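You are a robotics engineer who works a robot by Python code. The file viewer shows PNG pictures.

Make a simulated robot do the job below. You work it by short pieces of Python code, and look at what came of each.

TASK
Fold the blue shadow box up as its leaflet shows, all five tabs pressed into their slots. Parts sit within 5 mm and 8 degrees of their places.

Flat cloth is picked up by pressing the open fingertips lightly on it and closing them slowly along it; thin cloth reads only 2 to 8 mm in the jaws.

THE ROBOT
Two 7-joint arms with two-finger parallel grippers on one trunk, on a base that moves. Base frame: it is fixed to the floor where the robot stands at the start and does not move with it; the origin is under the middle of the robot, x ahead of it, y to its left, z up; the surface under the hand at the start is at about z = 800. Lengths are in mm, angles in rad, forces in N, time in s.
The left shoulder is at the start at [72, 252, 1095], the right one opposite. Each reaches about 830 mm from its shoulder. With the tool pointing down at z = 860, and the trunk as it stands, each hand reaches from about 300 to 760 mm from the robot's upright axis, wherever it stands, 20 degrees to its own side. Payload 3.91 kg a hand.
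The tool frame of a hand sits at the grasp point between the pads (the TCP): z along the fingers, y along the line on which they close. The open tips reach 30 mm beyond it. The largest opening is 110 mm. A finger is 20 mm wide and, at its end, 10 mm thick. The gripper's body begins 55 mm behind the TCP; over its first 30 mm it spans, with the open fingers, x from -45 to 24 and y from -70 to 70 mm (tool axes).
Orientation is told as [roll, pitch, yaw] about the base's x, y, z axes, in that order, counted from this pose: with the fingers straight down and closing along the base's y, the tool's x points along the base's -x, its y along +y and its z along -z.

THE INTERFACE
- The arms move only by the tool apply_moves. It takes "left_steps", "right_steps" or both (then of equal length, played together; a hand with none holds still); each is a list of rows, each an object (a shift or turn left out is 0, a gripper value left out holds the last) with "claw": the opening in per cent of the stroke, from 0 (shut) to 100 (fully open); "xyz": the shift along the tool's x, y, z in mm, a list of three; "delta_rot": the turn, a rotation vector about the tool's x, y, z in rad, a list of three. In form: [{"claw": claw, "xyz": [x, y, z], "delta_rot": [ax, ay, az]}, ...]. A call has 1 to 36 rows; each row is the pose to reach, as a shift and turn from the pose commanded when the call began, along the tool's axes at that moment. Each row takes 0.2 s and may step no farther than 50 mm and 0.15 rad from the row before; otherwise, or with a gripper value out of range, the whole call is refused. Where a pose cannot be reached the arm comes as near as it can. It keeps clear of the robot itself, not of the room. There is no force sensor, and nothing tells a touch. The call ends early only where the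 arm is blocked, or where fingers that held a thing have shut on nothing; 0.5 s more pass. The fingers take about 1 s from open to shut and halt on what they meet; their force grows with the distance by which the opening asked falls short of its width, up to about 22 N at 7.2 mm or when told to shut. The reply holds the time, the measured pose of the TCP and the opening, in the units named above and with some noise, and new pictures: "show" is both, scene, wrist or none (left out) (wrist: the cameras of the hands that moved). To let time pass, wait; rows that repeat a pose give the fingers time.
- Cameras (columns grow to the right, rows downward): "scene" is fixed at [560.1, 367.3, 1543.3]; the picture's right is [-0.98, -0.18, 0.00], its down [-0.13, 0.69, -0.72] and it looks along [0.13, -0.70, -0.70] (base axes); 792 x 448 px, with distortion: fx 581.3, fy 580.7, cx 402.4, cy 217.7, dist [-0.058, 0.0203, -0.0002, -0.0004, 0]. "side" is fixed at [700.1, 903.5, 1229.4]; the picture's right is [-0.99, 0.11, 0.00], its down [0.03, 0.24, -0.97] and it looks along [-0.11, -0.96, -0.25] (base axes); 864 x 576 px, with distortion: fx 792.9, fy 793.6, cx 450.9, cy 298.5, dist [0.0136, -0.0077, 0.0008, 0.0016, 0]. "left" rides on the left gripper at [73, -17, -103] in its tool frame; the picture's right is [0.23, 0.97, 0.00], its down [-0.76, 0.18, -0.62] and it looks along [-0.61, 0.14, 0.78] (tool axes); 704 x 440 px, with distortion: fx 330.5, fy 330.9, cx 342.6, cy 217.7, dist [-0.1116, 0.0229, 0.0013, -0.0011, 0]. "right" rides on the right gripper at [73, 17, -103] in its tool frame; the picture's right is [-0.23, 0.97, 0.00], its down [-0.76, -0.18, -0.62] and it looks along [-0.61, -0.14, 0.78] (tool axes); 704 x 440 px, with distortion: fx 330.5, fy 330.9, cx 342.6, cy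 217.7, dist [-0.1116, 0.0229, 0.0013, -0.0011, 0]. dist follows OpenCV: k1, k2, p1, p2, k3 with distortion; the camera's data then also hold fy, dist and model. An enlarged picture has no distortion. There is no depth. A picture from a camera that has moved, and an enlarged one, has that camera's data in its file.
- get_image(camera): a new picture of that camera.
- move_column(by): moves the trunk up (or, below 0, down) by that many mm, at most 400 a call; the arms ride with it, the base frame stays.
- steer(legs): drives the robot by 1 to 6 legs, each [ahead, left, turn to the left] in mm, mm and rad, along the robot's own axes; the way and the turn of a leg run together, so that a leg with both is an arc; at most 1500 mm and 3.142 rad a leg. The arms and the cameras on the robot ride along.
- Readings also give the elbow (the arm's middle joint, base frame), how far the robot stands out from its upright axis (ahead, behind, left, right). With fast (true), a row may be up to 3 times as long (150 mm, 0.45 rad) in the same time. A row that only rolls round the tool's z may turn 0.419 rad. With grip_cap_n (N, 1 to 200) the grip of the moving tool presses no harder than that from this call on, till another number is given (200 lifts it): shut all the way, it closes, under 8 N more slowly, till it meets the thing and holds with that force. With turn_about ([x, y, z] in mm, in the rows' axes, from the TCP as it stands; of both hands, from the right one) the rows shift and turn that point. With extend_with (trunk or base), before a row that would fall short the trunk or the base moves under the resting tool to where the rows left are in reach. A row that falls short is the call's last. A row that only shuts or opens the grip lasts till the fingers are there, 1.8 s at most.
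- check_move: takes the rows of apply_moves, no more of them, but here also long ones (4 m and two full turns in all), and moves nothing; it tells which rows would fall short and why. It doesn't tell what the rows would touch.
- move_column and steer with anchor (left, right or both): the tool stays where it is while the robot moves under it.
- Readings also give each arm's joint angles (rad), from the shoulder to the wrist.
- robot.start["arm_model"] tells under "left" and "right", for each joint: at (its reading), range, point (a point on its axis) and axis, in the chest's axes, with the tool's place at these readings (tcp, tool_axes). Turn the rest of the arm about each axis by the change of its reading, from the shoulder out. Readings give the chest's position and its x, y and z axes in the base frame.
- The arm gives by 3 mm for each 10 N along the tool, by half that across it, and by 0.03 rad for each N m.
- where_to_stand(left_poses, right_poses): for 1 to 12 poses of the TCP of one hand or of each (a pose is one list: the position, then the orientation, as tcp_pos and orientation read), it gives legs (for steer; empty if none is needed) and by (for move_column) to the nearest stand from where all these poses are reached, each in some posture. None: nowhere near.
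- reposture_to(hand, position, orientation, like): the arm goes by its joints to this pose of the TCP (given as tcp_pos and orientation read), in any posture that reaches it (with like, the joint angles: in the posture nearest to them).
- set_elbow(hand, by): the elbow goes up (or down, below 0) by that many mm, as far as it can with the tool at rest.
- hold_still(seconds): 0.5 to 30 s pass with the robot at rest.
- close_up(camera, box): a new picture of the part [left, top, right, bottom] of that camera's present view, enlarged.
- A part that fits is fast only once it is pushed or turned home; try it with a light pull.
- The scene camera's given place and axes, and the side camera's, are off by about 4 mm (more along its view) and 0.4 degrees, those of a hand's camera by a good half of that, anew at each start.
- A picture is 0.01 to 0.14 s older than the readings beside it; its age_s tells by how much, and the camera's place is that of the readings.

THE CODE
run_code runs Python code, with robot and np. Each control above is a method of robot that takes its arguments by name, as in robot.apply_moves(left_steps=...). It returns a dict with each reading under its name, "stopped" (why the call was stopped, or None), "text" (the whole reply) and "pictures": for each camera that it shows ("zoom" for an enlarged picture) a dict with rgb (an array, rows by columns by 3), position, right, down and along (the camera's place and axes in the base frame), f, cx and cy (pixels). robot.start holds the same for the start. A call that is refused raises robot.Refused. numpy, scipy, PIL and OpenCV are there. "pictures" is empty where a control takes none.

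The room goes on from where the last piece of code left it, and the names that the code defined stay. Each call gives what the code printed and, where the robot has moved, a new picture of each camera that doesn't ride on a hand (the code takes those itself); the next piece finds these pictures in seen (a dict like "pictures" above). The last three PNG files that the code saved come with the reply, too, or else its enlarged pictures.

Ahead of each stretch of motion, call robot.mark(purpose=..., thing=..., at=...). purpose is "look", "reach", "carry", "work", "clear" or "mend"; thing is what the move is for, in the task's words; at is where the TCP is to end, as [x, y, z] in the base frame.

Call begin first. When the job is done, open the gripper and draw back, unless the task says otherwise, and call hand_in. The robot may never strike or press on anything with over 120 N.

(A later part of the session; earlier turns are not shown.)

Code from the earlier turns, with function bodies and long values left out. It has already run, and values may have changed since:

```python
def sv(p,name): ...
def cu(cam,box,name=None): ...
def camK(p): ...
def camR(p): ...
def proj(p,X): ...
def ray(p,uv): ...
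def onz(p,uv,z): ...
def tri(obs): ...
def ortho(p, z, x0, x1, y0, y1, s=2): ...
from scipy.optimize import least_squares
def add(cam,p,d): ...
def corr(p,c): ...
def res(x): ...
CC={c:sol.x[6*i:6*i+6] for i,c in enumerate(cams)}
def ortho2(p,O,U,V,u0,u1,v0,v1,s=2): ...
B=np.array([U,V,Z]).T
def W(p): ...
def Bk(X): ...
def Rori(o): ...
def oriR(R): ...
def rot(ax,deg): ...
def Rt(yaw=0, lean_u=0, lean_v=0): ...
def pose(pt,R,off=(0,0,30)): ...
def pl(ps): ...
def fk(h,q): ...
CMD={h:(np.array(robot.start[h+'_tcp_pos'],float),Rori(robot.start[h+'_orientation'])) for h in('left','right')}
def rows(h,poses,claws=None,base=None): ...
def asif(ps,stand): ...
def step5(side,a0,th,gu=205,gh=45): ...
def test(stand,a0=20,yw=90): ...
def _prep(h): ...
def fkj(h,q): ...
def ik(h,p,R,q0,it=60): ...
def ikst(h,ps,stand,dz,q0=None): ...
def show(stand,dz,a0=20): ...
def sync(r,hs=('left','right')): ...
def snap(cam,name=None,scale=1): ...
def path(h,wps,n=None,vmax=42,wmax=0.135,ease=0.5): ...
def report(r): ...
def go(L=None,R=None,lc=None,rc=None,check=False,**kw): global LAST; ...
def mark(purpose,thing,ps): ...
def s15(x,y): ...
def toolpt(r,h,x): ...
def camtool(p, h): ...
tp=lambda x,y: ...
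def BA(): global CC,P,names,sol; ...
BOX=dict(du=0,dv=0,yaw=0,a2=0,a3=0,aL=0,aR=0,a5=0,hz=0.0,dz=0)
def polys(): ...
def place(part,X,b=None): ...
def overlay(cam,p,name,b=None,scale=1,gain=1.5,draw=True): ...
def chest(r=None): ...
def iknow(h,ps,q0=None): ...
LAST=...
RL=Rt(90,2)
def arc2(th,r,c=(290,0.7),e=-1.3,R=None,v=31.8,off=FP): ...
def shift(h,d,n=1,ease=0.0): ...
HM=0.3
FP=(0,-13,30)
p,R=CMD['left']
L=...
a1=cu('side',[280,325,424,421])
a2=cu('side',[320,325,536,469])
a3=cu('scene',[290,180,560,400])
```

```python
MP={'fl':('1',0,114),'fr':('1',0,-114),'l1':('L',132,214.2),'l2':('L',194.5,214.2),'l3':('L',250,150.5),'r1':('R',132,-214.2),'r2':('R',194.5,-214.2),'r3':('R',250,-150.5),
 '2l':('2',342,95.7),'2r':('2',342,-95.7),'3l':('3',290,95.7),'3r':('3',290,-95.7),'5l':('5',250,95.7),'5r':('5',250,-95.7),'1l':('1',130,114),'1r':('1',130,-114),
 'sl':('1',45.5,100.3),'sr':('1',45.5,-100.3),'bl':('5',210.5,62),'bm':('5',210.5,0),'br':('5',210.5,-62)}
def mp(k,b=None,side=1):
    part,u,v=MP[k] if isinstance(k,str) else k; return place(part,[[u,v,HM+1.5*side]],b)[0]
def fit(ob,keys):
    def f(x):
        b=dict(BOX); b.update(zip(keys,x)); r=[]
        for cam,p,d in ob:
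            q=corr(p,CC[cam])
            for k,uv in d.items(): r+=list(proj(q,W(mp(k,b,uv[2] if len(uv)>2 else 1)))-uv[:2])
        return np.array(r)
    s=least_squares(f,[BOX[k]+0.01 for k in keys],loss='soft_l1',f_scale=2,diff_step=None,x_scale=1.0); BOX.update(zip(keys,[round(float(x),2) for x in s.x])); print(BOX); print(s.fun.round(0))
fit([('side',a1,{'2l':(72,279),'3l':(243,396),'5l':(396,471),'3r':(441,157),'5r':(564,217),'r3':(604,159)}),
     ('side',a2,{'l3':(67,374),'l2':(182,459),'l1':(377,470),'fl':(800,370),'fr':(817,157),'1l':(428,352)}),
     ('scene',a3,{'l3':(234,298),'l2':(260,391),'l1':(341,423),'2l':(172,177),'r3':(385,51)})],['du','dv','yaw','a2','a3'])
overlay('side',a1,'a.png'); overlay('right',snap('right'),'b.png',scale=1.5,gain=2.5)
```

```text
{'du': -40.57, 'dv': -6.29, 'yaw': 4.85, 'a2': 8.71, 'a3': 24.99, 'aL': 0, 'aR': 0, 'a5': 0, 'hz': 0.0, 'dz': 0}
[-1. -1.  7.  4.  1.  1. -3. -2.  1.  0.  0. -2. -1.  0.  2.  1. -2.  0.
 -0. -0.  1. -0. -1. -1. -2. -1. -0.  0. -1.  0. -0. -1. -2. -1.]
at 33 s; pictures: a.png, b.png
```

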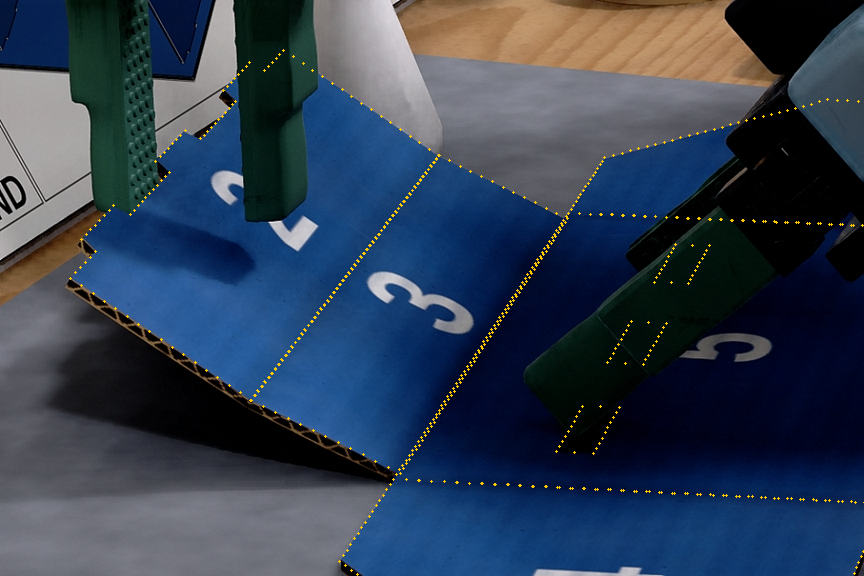

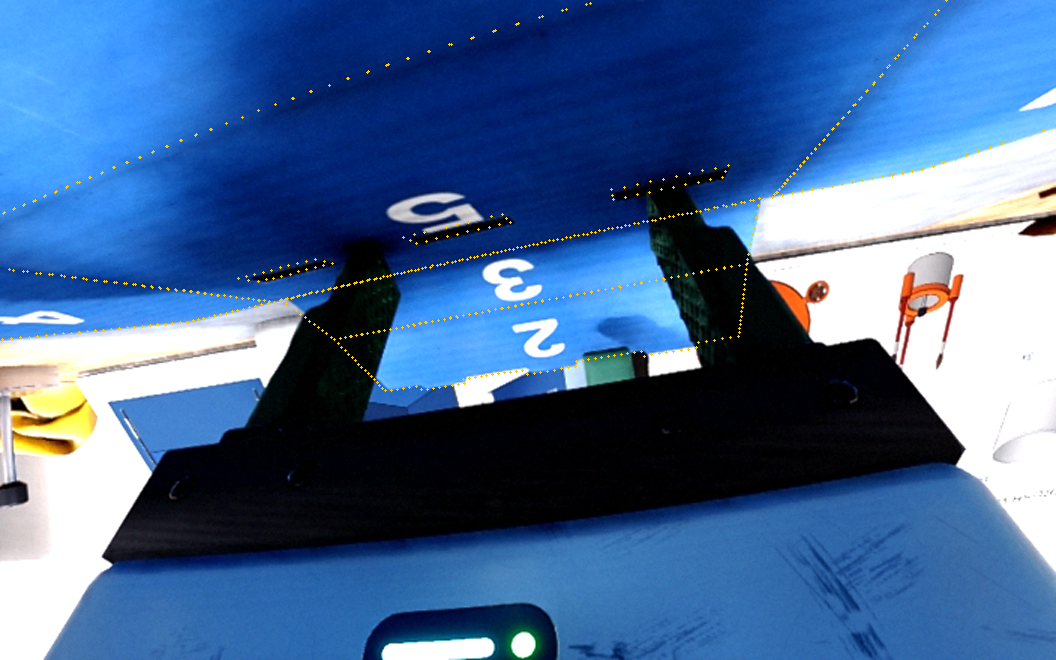

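```python
def bw(pt,b=None):
    b=b or BOX; c=np.array([190,0,0.]); return rot([0,0,1],b['yaw'])@(np.array(pt,float)-c)+c+[b['du'],b['dv'],0]
def wb(X,b=None):
    b=b or BOX; c=np.array([190,0,0.]); return rot([0,0,1],-b['yaw'])@(Bk(X)-c-[b['du'],b['dv'],0])+c
def bR(yaw=0,lean_u=0,lean_v=0): return rot([0,0,1],BOX['yaw'])@Rt(yaw,lean_u,lean_v)
def bpose(pt,R,off=(0,0,30)): return pose(bw(pt),R,off)
def tip(h,off,r=None): return wb(toolpt(r or LAST,h,off))
def ctip(h,off): return wb(CMD[h][0]+CMD[h][1]@np.array(off,float))
CMD['left']=(CMD['left'][0]+B@np.array([0.3,-1.0,1.2]),CMD['left'][1])   # free-air offset of my bookkeeping
print(tip('left',(0,-14.3,30)),ctip('left',(0,-13,30)),ctip('right',(10,0,30)))
c0=ctip('right',(10,0,30)); E=(10,0,30); RH=bR(0,-47)
hold=bpose((164,18,-7),RH,E)
Rr=[CMD['right']]*3+path('right',[bpose(c0+[0,0,14],CMD['right'][1],E),bpose((185,18,16),RH,E),bpose((165,18,7),RH,E)],n=5,ease=0.3)+[bpose((165,18,1),RH,E),hold]
L=path('left',[bpose((322,32,42),bR(90,4),(0,0,30)),bpose((318,31,30),bR(90,10),(0,0,30))],n=8)
mark('mend','back panel 5 and flap 2 of the shadow box',hold); go(L,Rr,lc=62,grip_cap_n=200)
BOX.update(a2=0,a3=12)
a1=cu('side',[280,325,424,421]); overlay('side',a1,'a.png'); overlay('left',snap('left'),'b.png',scale=1.5)
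```

```text
[329.5  29.5  44.7] [323.5  25.9  41.2] [210.4  14.6  -5.5]
left tcp [281.   35.2  59.1] dev [ 1.4 -0.6 -0.4] rotdev [-0.07, 0.14, -0.08] w 61.7 q [2.03, -0.04, -1.64, 0.57, -1.44, 1.62, -0.87]
right tcp [106.3  10.3  29.9] dev [-0.6  2.1  9.1] rotdev [0.12, -1.41, -0.15] w 80.3 q [1.99, 0.13, -1.93, 2.03, 0.51, -1.59, 1.98]
t 36.4 stopped None chest [-301.9  -17.1  305.6]
at 36 s; pictures: scene, side, a.png, b.png
```

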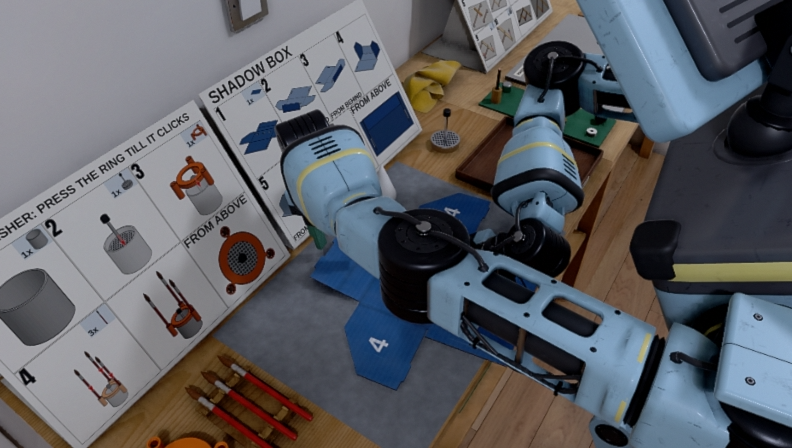

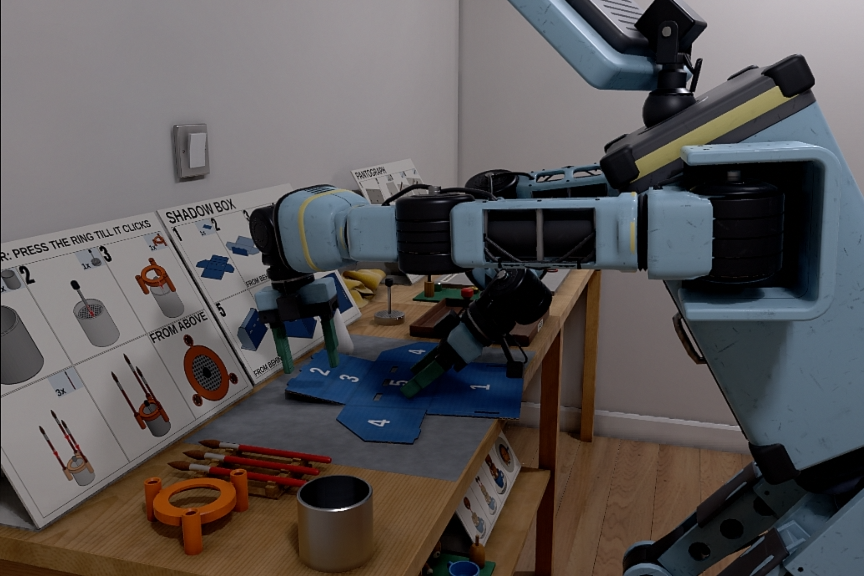

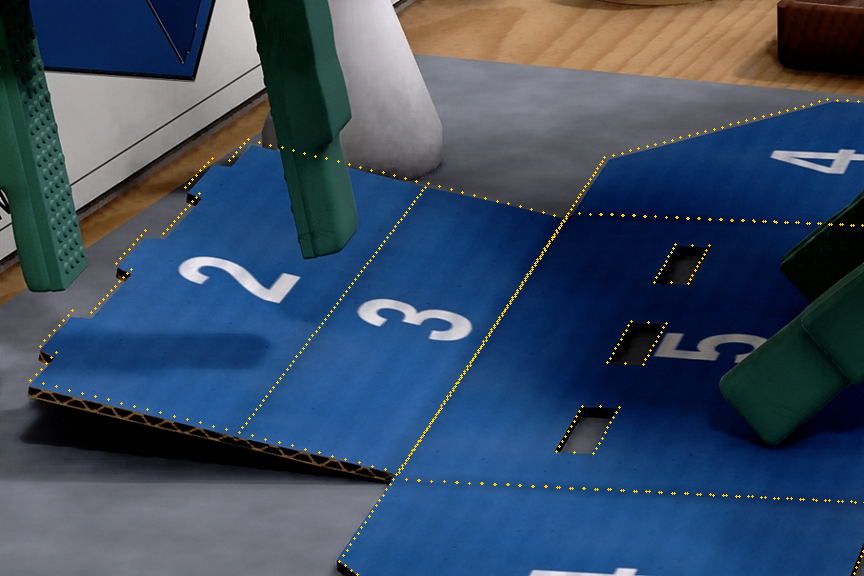

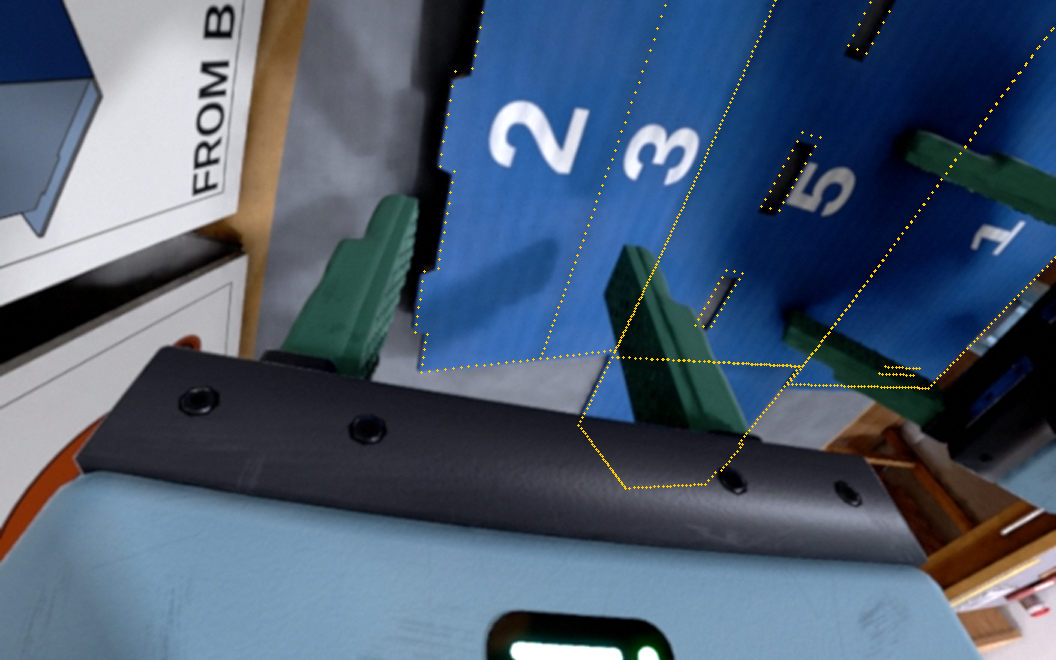

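```python
BOX.update(a3=11)
RL=bR(90,7)
t0=bpose((287,31,10.0),RL,(0,26.1,30))
L=path('left',[t0],n=4)
mark('reach','flap 2 of the shadow box',t0); go(L,lc=58)
go([t0],lc=0,grip_cap_n=7)
a1=cu('side',[270,325,414,421]); overlay('side',a1,'a.png')
def turn(ps,c,ax,deg):
    Rr=rot(ax,deg); return c+Rr@(ps[0]-c),Rr@ps[1]
def bax(a): return B@rot([0,0,1],BOX['yaw'])@np.array(a,float)
```

```text
left tcp [273.2  34.9  37.9] dev [ 0.3 -0.4  1.3] rotdev [0.04, 0.17, -0.14] w 57.7 q [2.01, 0.03, -1.66, 0.74, -1.48, 1.54, -0.78]
right tcp [106.3  10.4  29.9] dev [-0.6  2.2  9.1] rotdev [0.1, -1.24, -0.1] w 80.3 q [1.99, 0.13, -1.93, 2.03, 0.51, -1.59, 1.98]
t 37.4 stopped None chest [-301.8  -17.1  305.6]
left tcp [277.   35.9  38.8] dev [4.  0.6 2.2] rotdev [-0.32, -0.32, -0.08] w 43.9 q [2.01, 0.03, -1.65, 0.74, -1.48, 1.53, -0.78]
right tcp [106.4  10.3  29.9] dev [-0.5  2.1  9.1] rotdev [0.1, -1.24, -0.04] w 80.3 q [1.99, 0.13, -1.93, 2.03, 0.51, -1.59, 1.98]
t 42.6 stopped None chest [-301.3  -17.2  305.6]
at 43 s; pictures: scene, side, a.png
```

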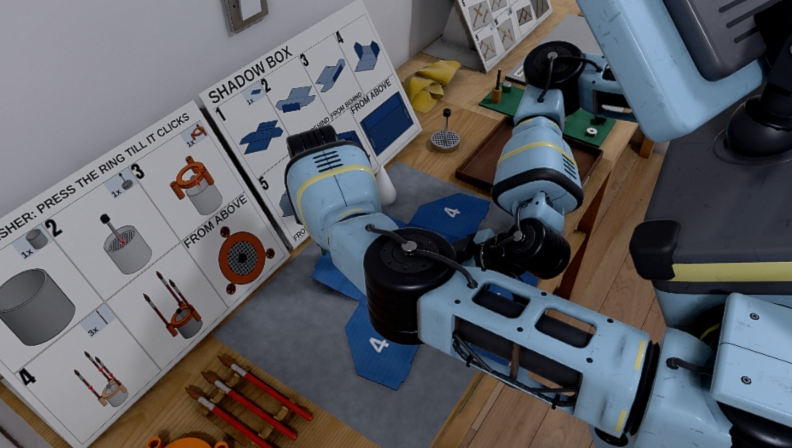

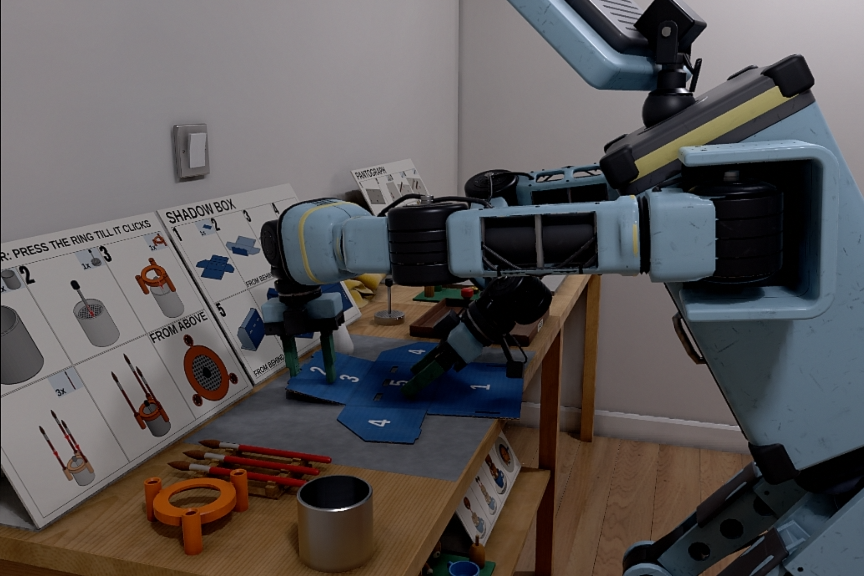

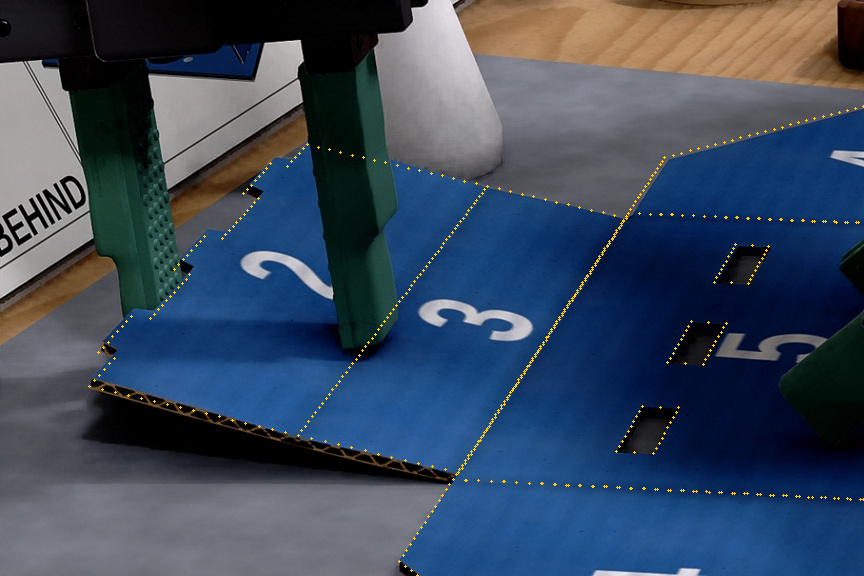

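```python
hc=W(bw((289.3,31,8.4))); c0=CMD['left']
L=[]
for d in(3,8,14,21,28,34,39,42):
    p,R=turn(c0,hc,bax([0,-1,0]),d); L.append((p+bax([-1.5,0,-3])*d/42,R))
r=go(L,check=True)
if 'short' not in r['text']:
    mark('work','flap 2 of the shadow box',L[-1]); go(L)
    BOX.update(a2=45,a3=8)
    a1=cu('side',[270,315,414,411]); overlay('side',a1,'a.png'); overlay('left',snap('left'),'b.png',scale=1.5)
```

```text
8 rows: every row is in reach
left tcp [248.2  32.5  48.2] dev [ 2.6 -0.5  3.6] rotdev [-0.21, -0.26, 0.15] w 41.8 q [2.13, 0.29, -1.89, 1.64, -2.21, 1.24, 0.07]
right tcp [106.   10.5  29.9] dev [-0.9  2.3  9.1] rotdev [0.1, -1.24, -0.1] w 80.3 q [2.0, 0.13, -1.93, 2.03, 0.51, -1.6, 1.98]
t 47.0 stopped None chest [-300.2  -16.8  303.5]
at 47 s; pictures: scene, side, a.png, b.png
```

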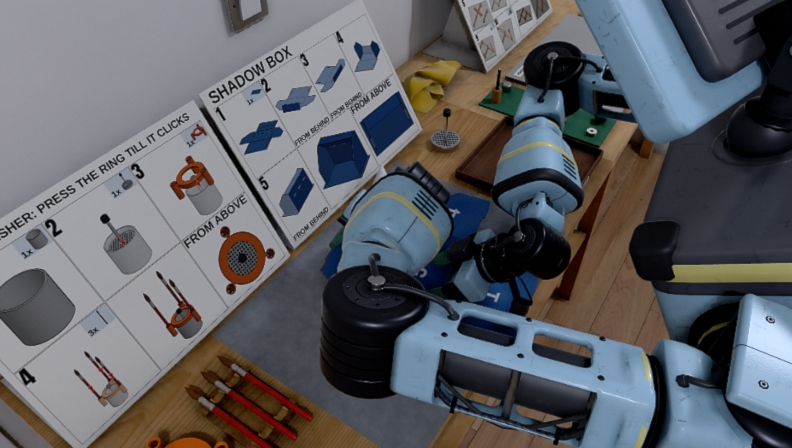

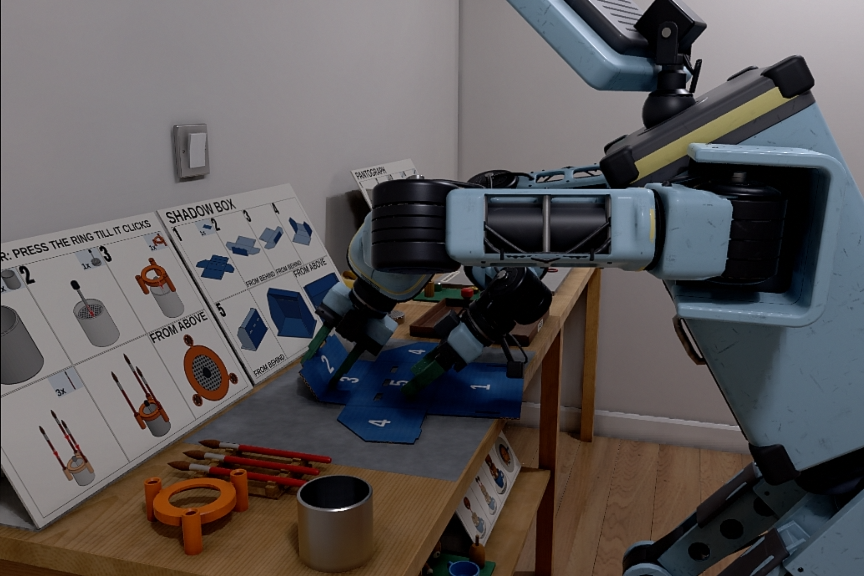

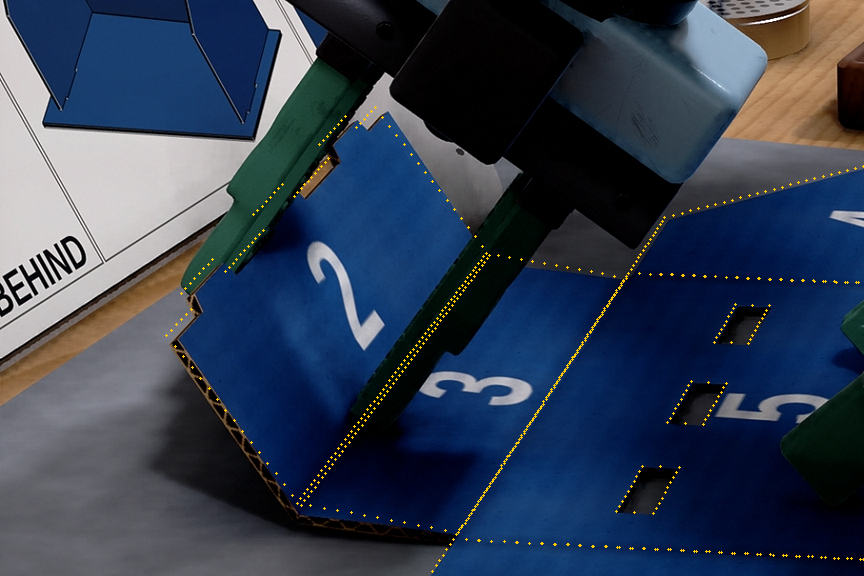

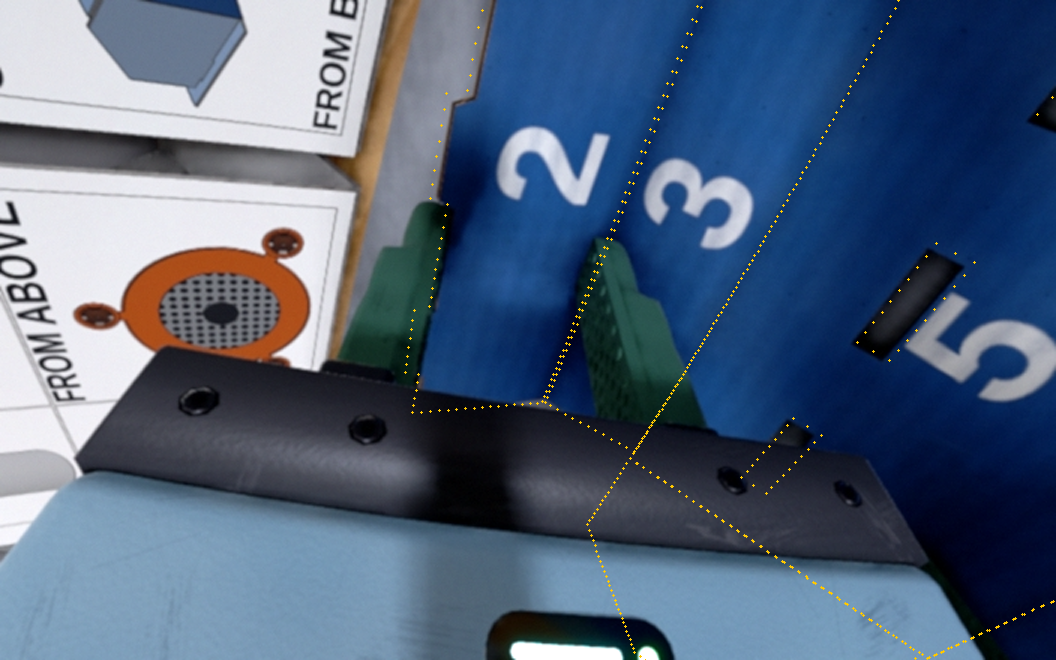

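```python
def onflap(th,r,hinge=(290,2.3),n=1.5):
    t=np.radians(th); return (hinge[0]+r*np.cos(t)+n*np.sin(t),31,hinge[1]+r*np.sin(t)-n*np.cos(t))
Rm=Rori(LAST['left_orientation']); print('corner in tool',Rm.T@(W(bw(onflap(56,52.3)))-np.array(LAST['left_tcp_pos'])))
L=[bpose(onflap(t,r_),bR(90,ln),(0,-19,15)) for t,r_,ln in[(60,49.5,-34),(66,50,-31),(74,50.5,-27),(83,51,-22),(93,51.5,-17),(103,52,-13)]]
L+=[bpose(onflap(t,37),bR(90,ln),(0,-19,30)) for t,ln in[(115,-9),(127,-5),(138,-2),(145,0)]]
r=go(L,lc=38,check=True)
if 'short' not in r['text']:
    mark('work','flap 2 of the shadow box',L[-1]); go(L,lc=38,grip_cap_n=200)
    BOX.update(a2=135,a3=5)
    a1=cu('side',[280,320,424,416]); overlay('side',a1,'a.png'); overlay('left',snap('left'),'b.png',scale=1.5)
```

```text
corner in tool [ -0.7 -21.5  19.3]
10 rows: every row is in reach
left tcp [200.5  28.8  56.6] dev [ 2.3 -0.2  1.8] rotdev [0.13, -0.22, 0.09] w 38.4 q [2.09, 0.26, -1.71, 1.4, -1.56, 1.43, -0.34]
right tcp [106.3  10.5  29.9] dev [-0.7  2.3  9.1] rotdev [0.1, -1.24, -0.1] w 80.3 q [2.0, 0.13, -1.93, 2.03, 0.51, -1.6, 1.98]
t 51.9 stopped None chest [-300.1  -16.8  303.5]
at 52 s; pictures: scene, side, a.png, b.png
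```

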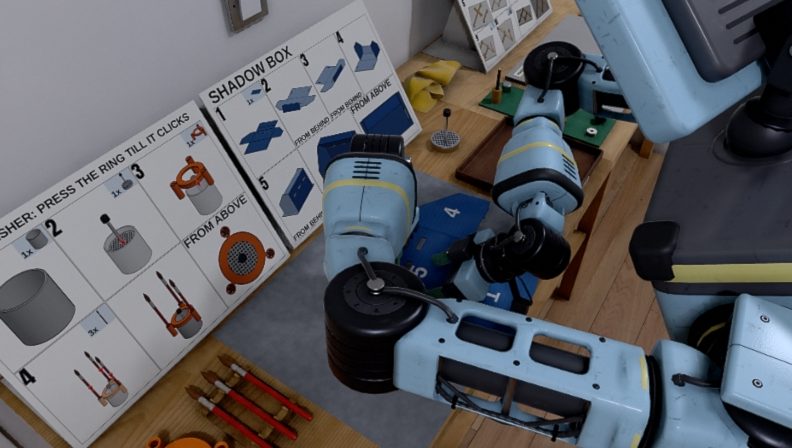

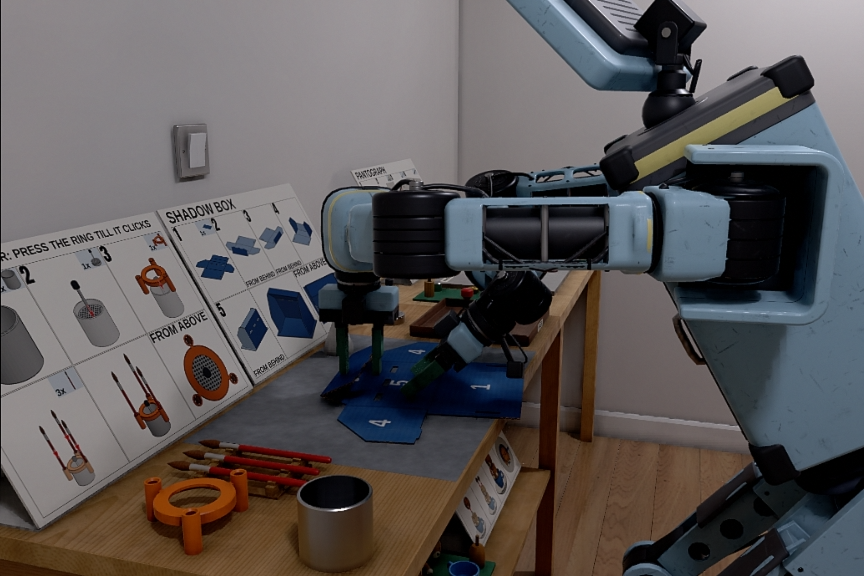

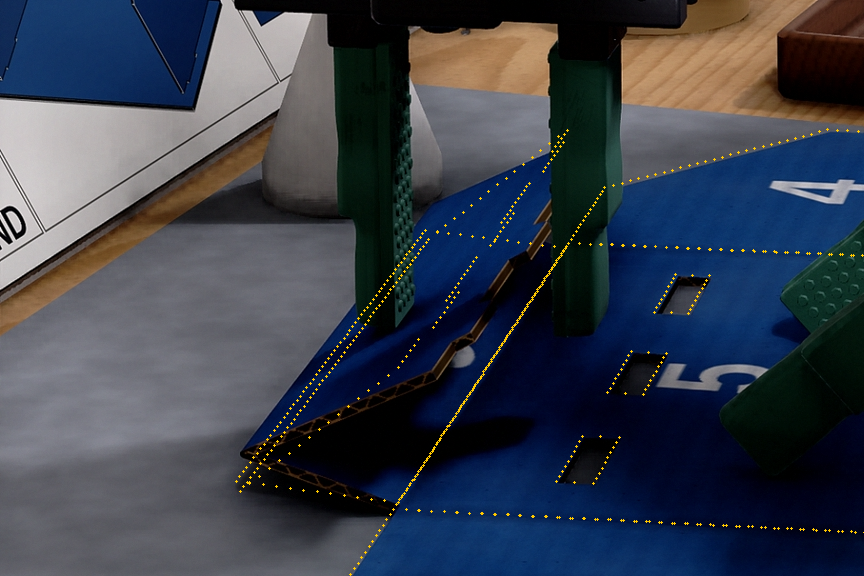

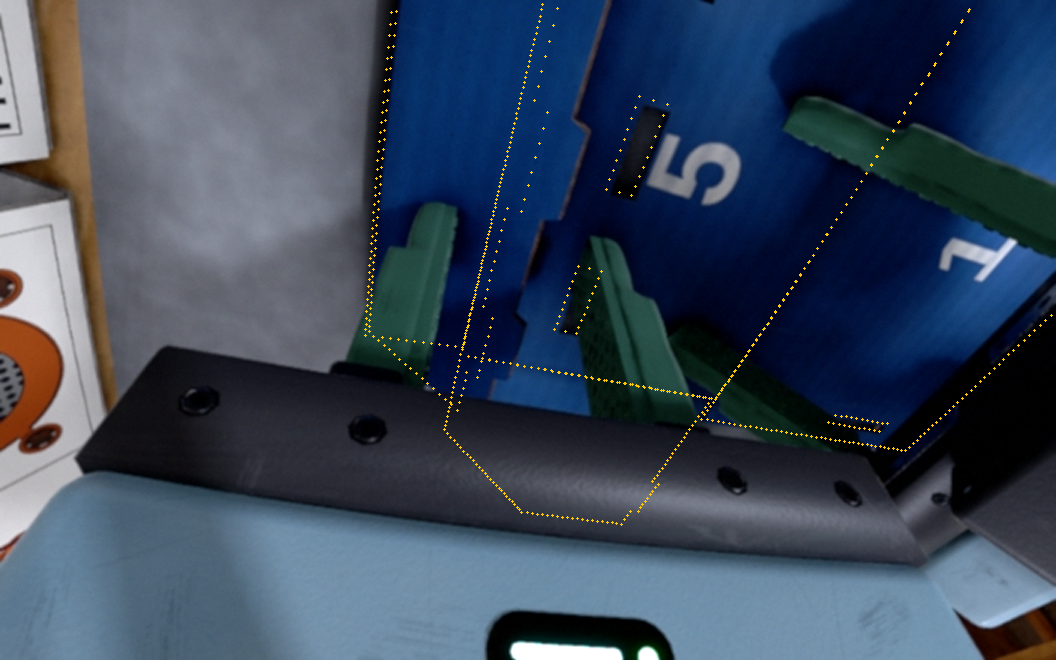

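```python
fit([('side',a1,{'2l':(437,381),('2',342,95.71):(432,371,-1),('2',290,95.7):(241,449,-1),('2',290,-95.7):(428,206,-1)})],['a2','a3'])
print(tip('left',(0,-19.2,30)),ctip('left',(0,-19,30)))
c0=ctip('left',(0,-19,30))
L=path('left',[bpose(c0+[-2,0,-11],bR(90,0),(0,-19,30))],n=3)
mark('work','flap 2 of the shadow box',L[-1]); go(L)
BOX.update(a2=150,a3=15)
a1=cu('side',[280,320,424,416]); overlay('side',a1,'a.png',draw=False,gain=2.2); pl_=snap('left'); overlay('left',pl_,'b.png',scale=1.5)
```

```text
{'du': -40.57, 'dv': -6.29, 'yaw': 4.85, 'a2': 137.65, 'a3': 17.91, 'aL': 0, 'aR': 0, 'a5': 0, 'hz': 0.0, 'dz': 0}
[-2.  1. -3.  0. -2. -2. -0. -6.]
[263.2  30.7  26.7] [260.6  31.   24.8]
left tcp [198.   29.9  45.6] dev [1.8 1.1 1.8] rotdev [0.12, -0.1, 0.09] w 38.2 q [2.08, 0.26, -1.72, 1.41, -1.57, 1.42, -0.34]
right tcp [106.3  10.5  29.9] dev [-0.7  2.3  9.1] rotdev [0.12, -1.47, -0.21] w 80.3 q [2.0, 0.13, -1.93, 2.03, 0.51, -1.6, 1.98]
t 52.8 stopped None chest [-300.2  -16.7  303.5]
at 53 s; pictures: scene, side, a.png, b.png
```

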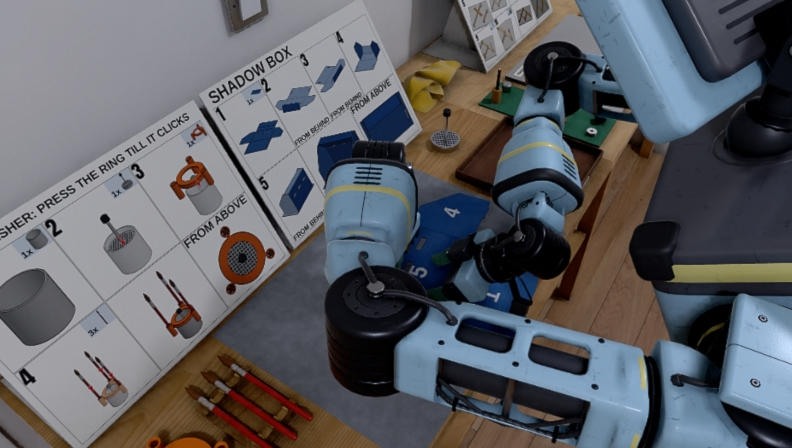

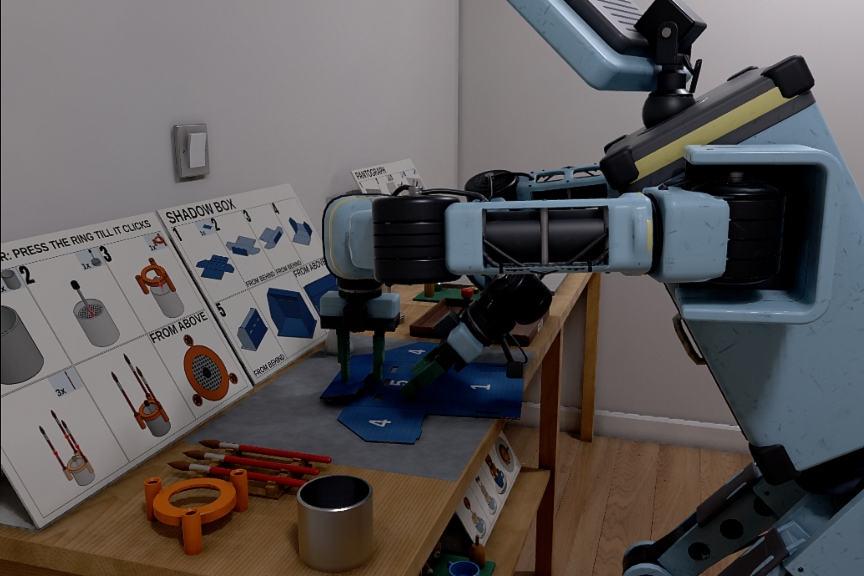

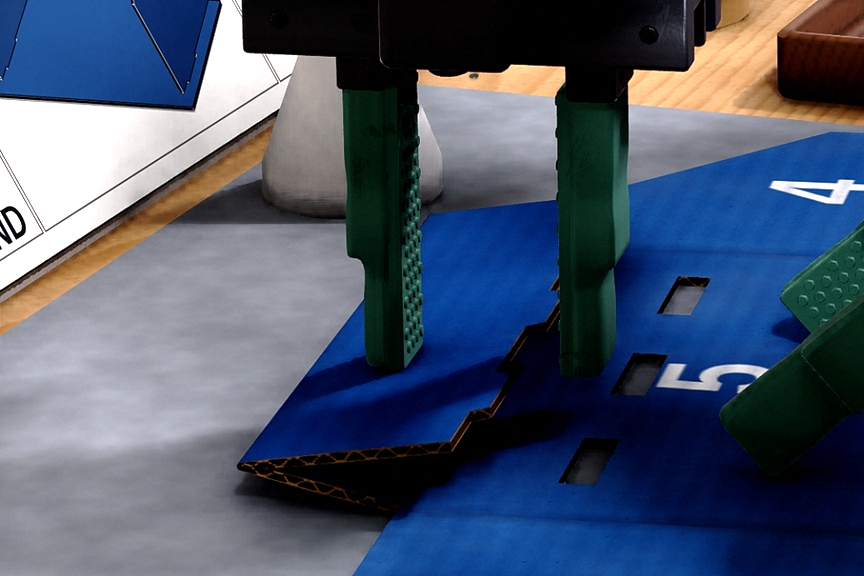

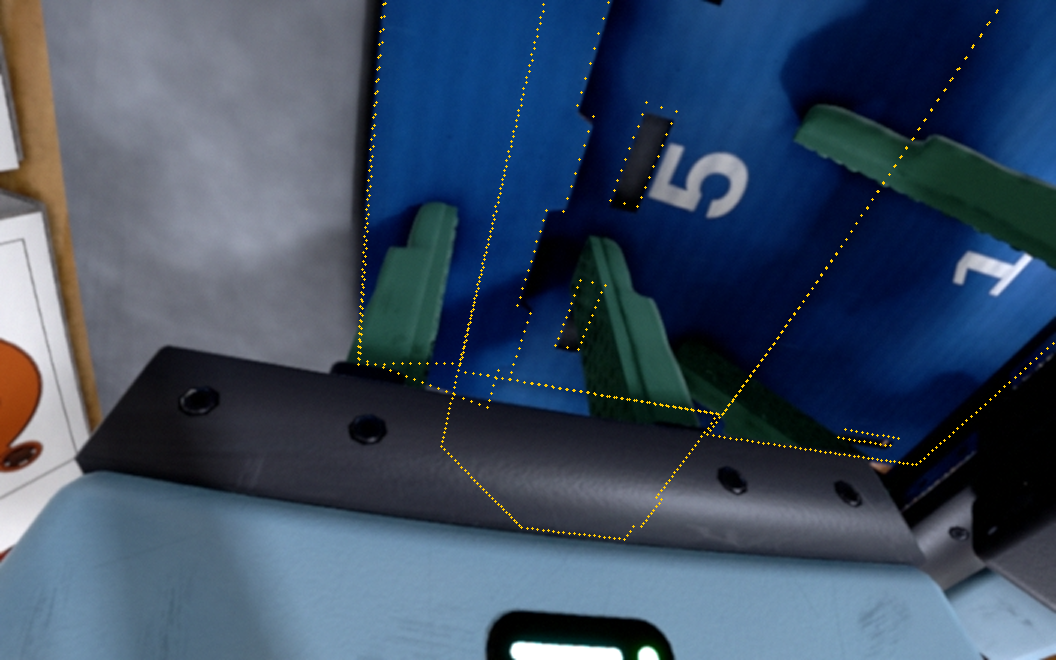

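```python
fit([('side',a1,{'2l':(452,452),('2',342,95.71):(450,441,-1),('2',290,95.7):(238,463,-1),('2',290,-95.7):(427,213,-1)})],['a2','a3'])
RL=bR(90,6); T0=(0,0,30)
tL=bpose((292.5,31,1.8),RL,(0,-32,30))
L=[bpose(x,bR(90,l),T0) for x,l in[((240,31,20),0),((242,31,28),1),((247,31,31),2),((254,31,29),4),((260,31,24),5),((261,31,16),6),((261,31,9),6)]]+[tL]
mark('reach','flap 3 of the shadow box',tL); go(L,lc=64)
BOX.update(a2=140,a3=11)
a1=cu('side',[280,320,424,416]); overlay('side',a1,'a.png',draw=False,gain=2.2); pl_=snap('left'); overlay('left',pl_,'b.png',scale=1.5)
```

```text
{'du': -40.57, 'dv': -6.29, 'yaw': 4.85, 'a2': 159.16, 'a3': 12.35, 'aL': 0, 'aR': 0, 'a5': 0, 'hz': 0.0, 'dz': 0}
[-5.  1. -5.  0. -1. -2. -1. -0.]
left tcp [220.6  30.2  34.6] dev [ 0.3 -0.6 -0.4] rotdev [-0.13, 0.12, 0.09] w 64.5 q [2.03, 0.19, -1.69, 1.17, -1.48, 1.48, -0.51]
right tcp [106.1  10.4  29.9] dev [-0.9  2.2  9.1] rotdev [0.1, -1.24, -0.1] w 80.3 q [2.0, 0.13, -1.93, 2.03, 0.51, -1.6, 1.98]
t 54.7 stopped None chest [-300.3  -16.8  303.5]
at 55 s; pictures: scene, side, a.png, b.png
```

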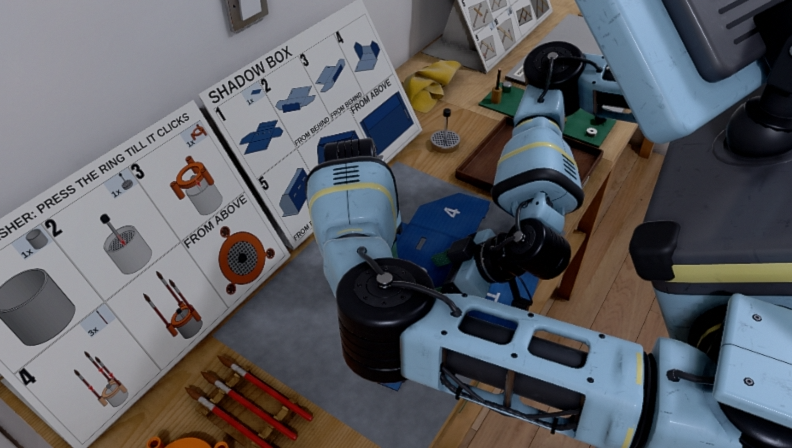

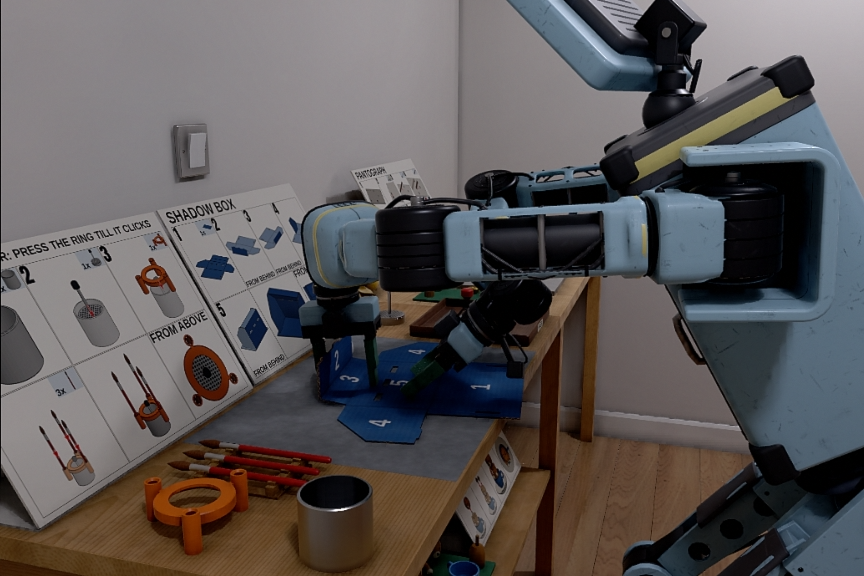

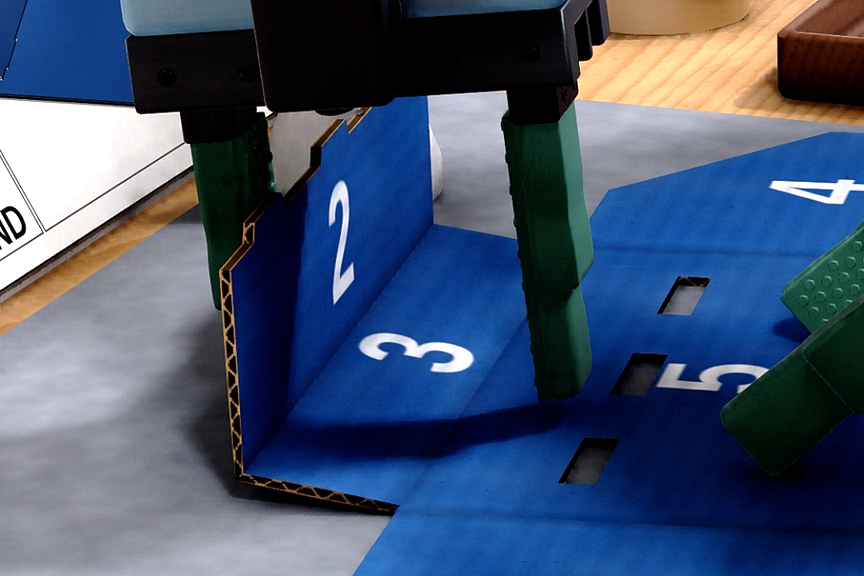

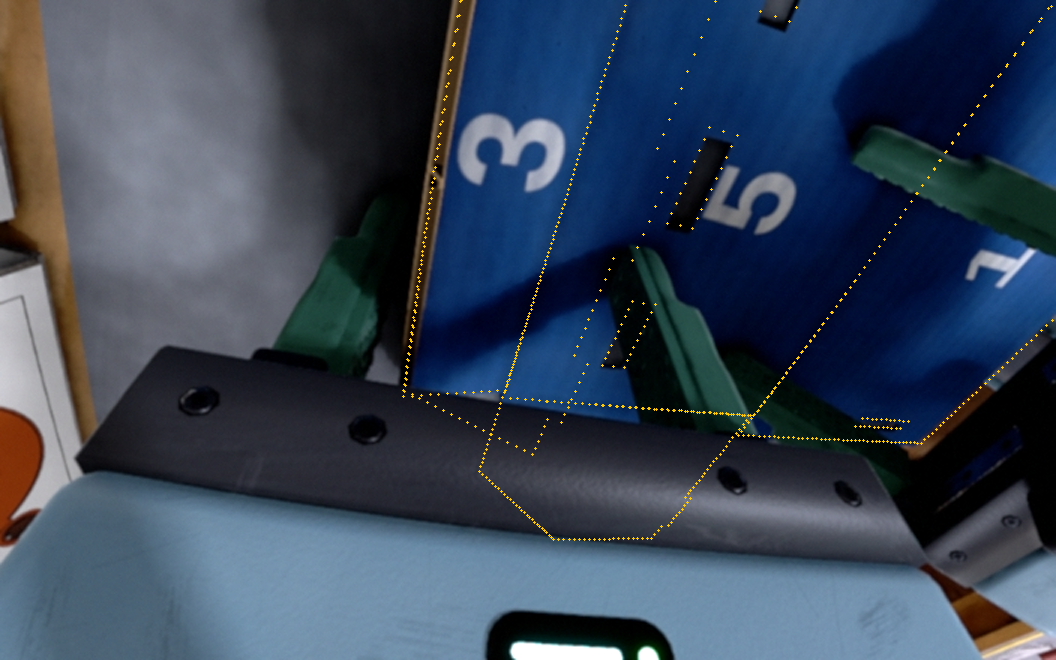

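```python
BOX.update(a2=80,a3=9)
fit([('side',a1,{'2l':(231,270),('2',342,95.71):(220,269,-1),'3l':(244,473),'3r':(434,224)})],['a2','a3'])
a1b=cu('side',[280,320,424,416]); overlay('side',a1b,'a.png',gain=2.2)
def on3(a,r,n=1.5): return onflap(a,r,hinge=(250,1.0),n=n)
FP=(0,-32.2,30)
def ph1(aend,lend):
    out=[]
    for a,ri in[(9,2.0),(10,3.3),(15,3.3),(23,3.2),(33,2.8),(44,2.0),(55,1.2),(66,0.6),(75,0.3),(aend,0.3)]:
        ln=6+(lend-6)*(a-9)/(aend-9)
        if a+ln<90: out.append(bpose(on3(a,40-ri),bR(90,ln),(0,-32.2,23.5)))
        else: out.append(bpose(on3(a,33.5-ri),bR(90,ln),FP))
    return out
for ln in(28,32,35):
    go(ph1(81,ln),check=True); print(iknow('left',ph1(81,ln)[-1])[0].round(2).tolist())
print(tip('left',FP))
```

```text
{'du': -40.57, 'dv': -6.29, 'yaw': 4.85, 'a2': 80.28, 'a3': 8.88, 'aL': 0, 'aR': 0, 'a5': 0, 'hz': 0.0, 'dz': 0}
[ 1.  1. -1.  2. -7. -3. -8. -3.]
10 rows: every row is in reach
[2.1, 0.07, -1.78, 0.86, -1.06, 1.73, -0.7]
10 rows: every row is in reach
[2.08, 0.01, -1.79, 0.72, -1.02, 1.81, -0.77]
10 rows: every row is in reach
[2.06, -0.04, -1.79, 0.59, -1.01, 1.88, -0.83]
[292.8  30.3   1.3]
at 55 s; pictures: scene, side, a.png
```

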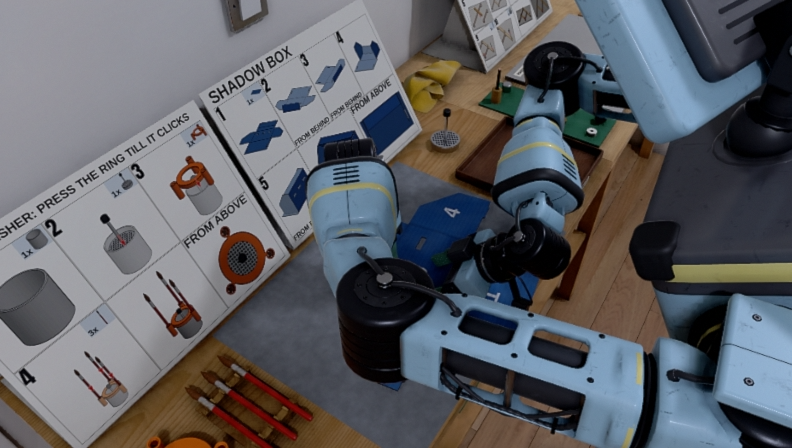

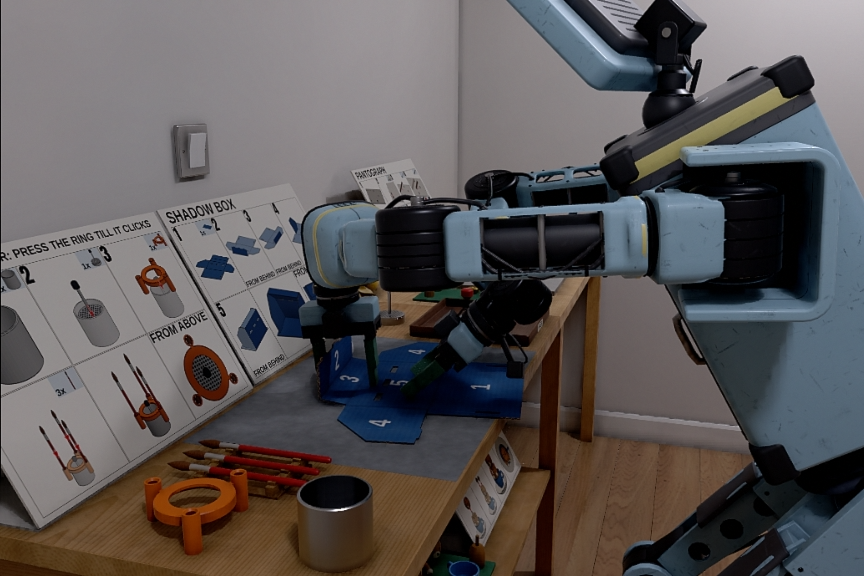

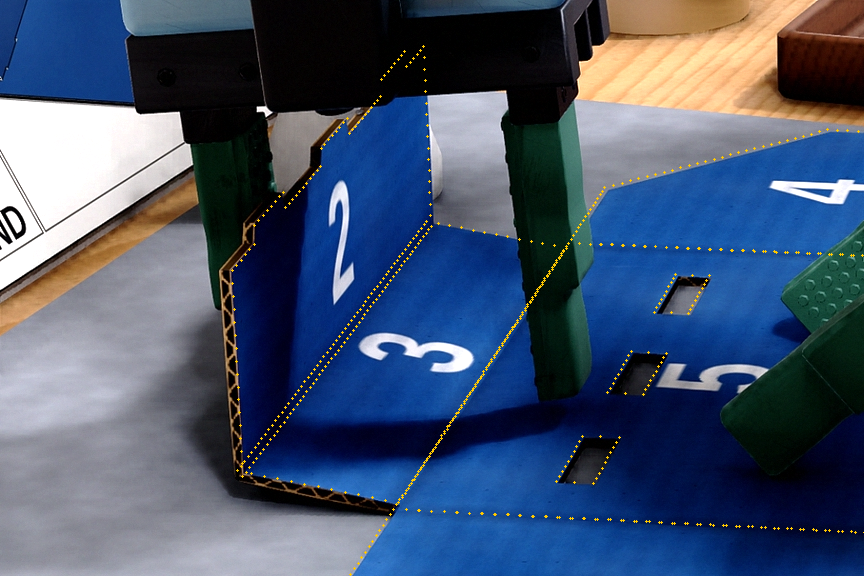

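```python
L=[]
for a,ri in[(12.5,1.0),(13.5,2.0),(18,2.2),(25,2.3),(34,2.4),(45,2.6),(56,3.0),(67,3.0),(77,3.0),(83,3.0)]:
    ln=6+(35-6)*(a-12.5)/(83-12.5)
    L.append(bpose(on3(a,40-ri),bR(90,ln),(0,-32.2,23.5)) if a+ln<90 else bpose(on3(a,33.5-ri),bR(90,ln),FP))
mark('work','flap 3 of the shadow box',L[-1]); go(L)
BOX.update(a3=80)
a1=cu('side',[290,315,434,411]); overlay('side',a1,'a.png',gain=2.2); pl_=snap('left'); overlay('left',pl_,'b.png',scale=1.5)
print(tip('left',FP),tip('left',(0,32.2,30)))
```

```text
left tcp [205.5  29.9  75.6] dev [2.8 0.5 1.5] rotdev [0.04, -0.51, -0.14] w 65.3 q [2.01, -0.04, -1.63, 0.57, -1.18, 1.92, -0.82]
right tcp [106.5  10.5  29.9] dev [-0.5  2.4  9.1] rotdev [0.12, -1.41, -0.15] w 80.3 q [2.0, 0.13, -1.93, 2.03, 0.51, -1.6, 1.98]
t 57.1 stopped None chest [-299.9  -16.8  303.4]
[258.5  31.3  32.6] [205.4  31.4  69.1]
at 57 s; pictures: scene, side, a.png, b.png
```

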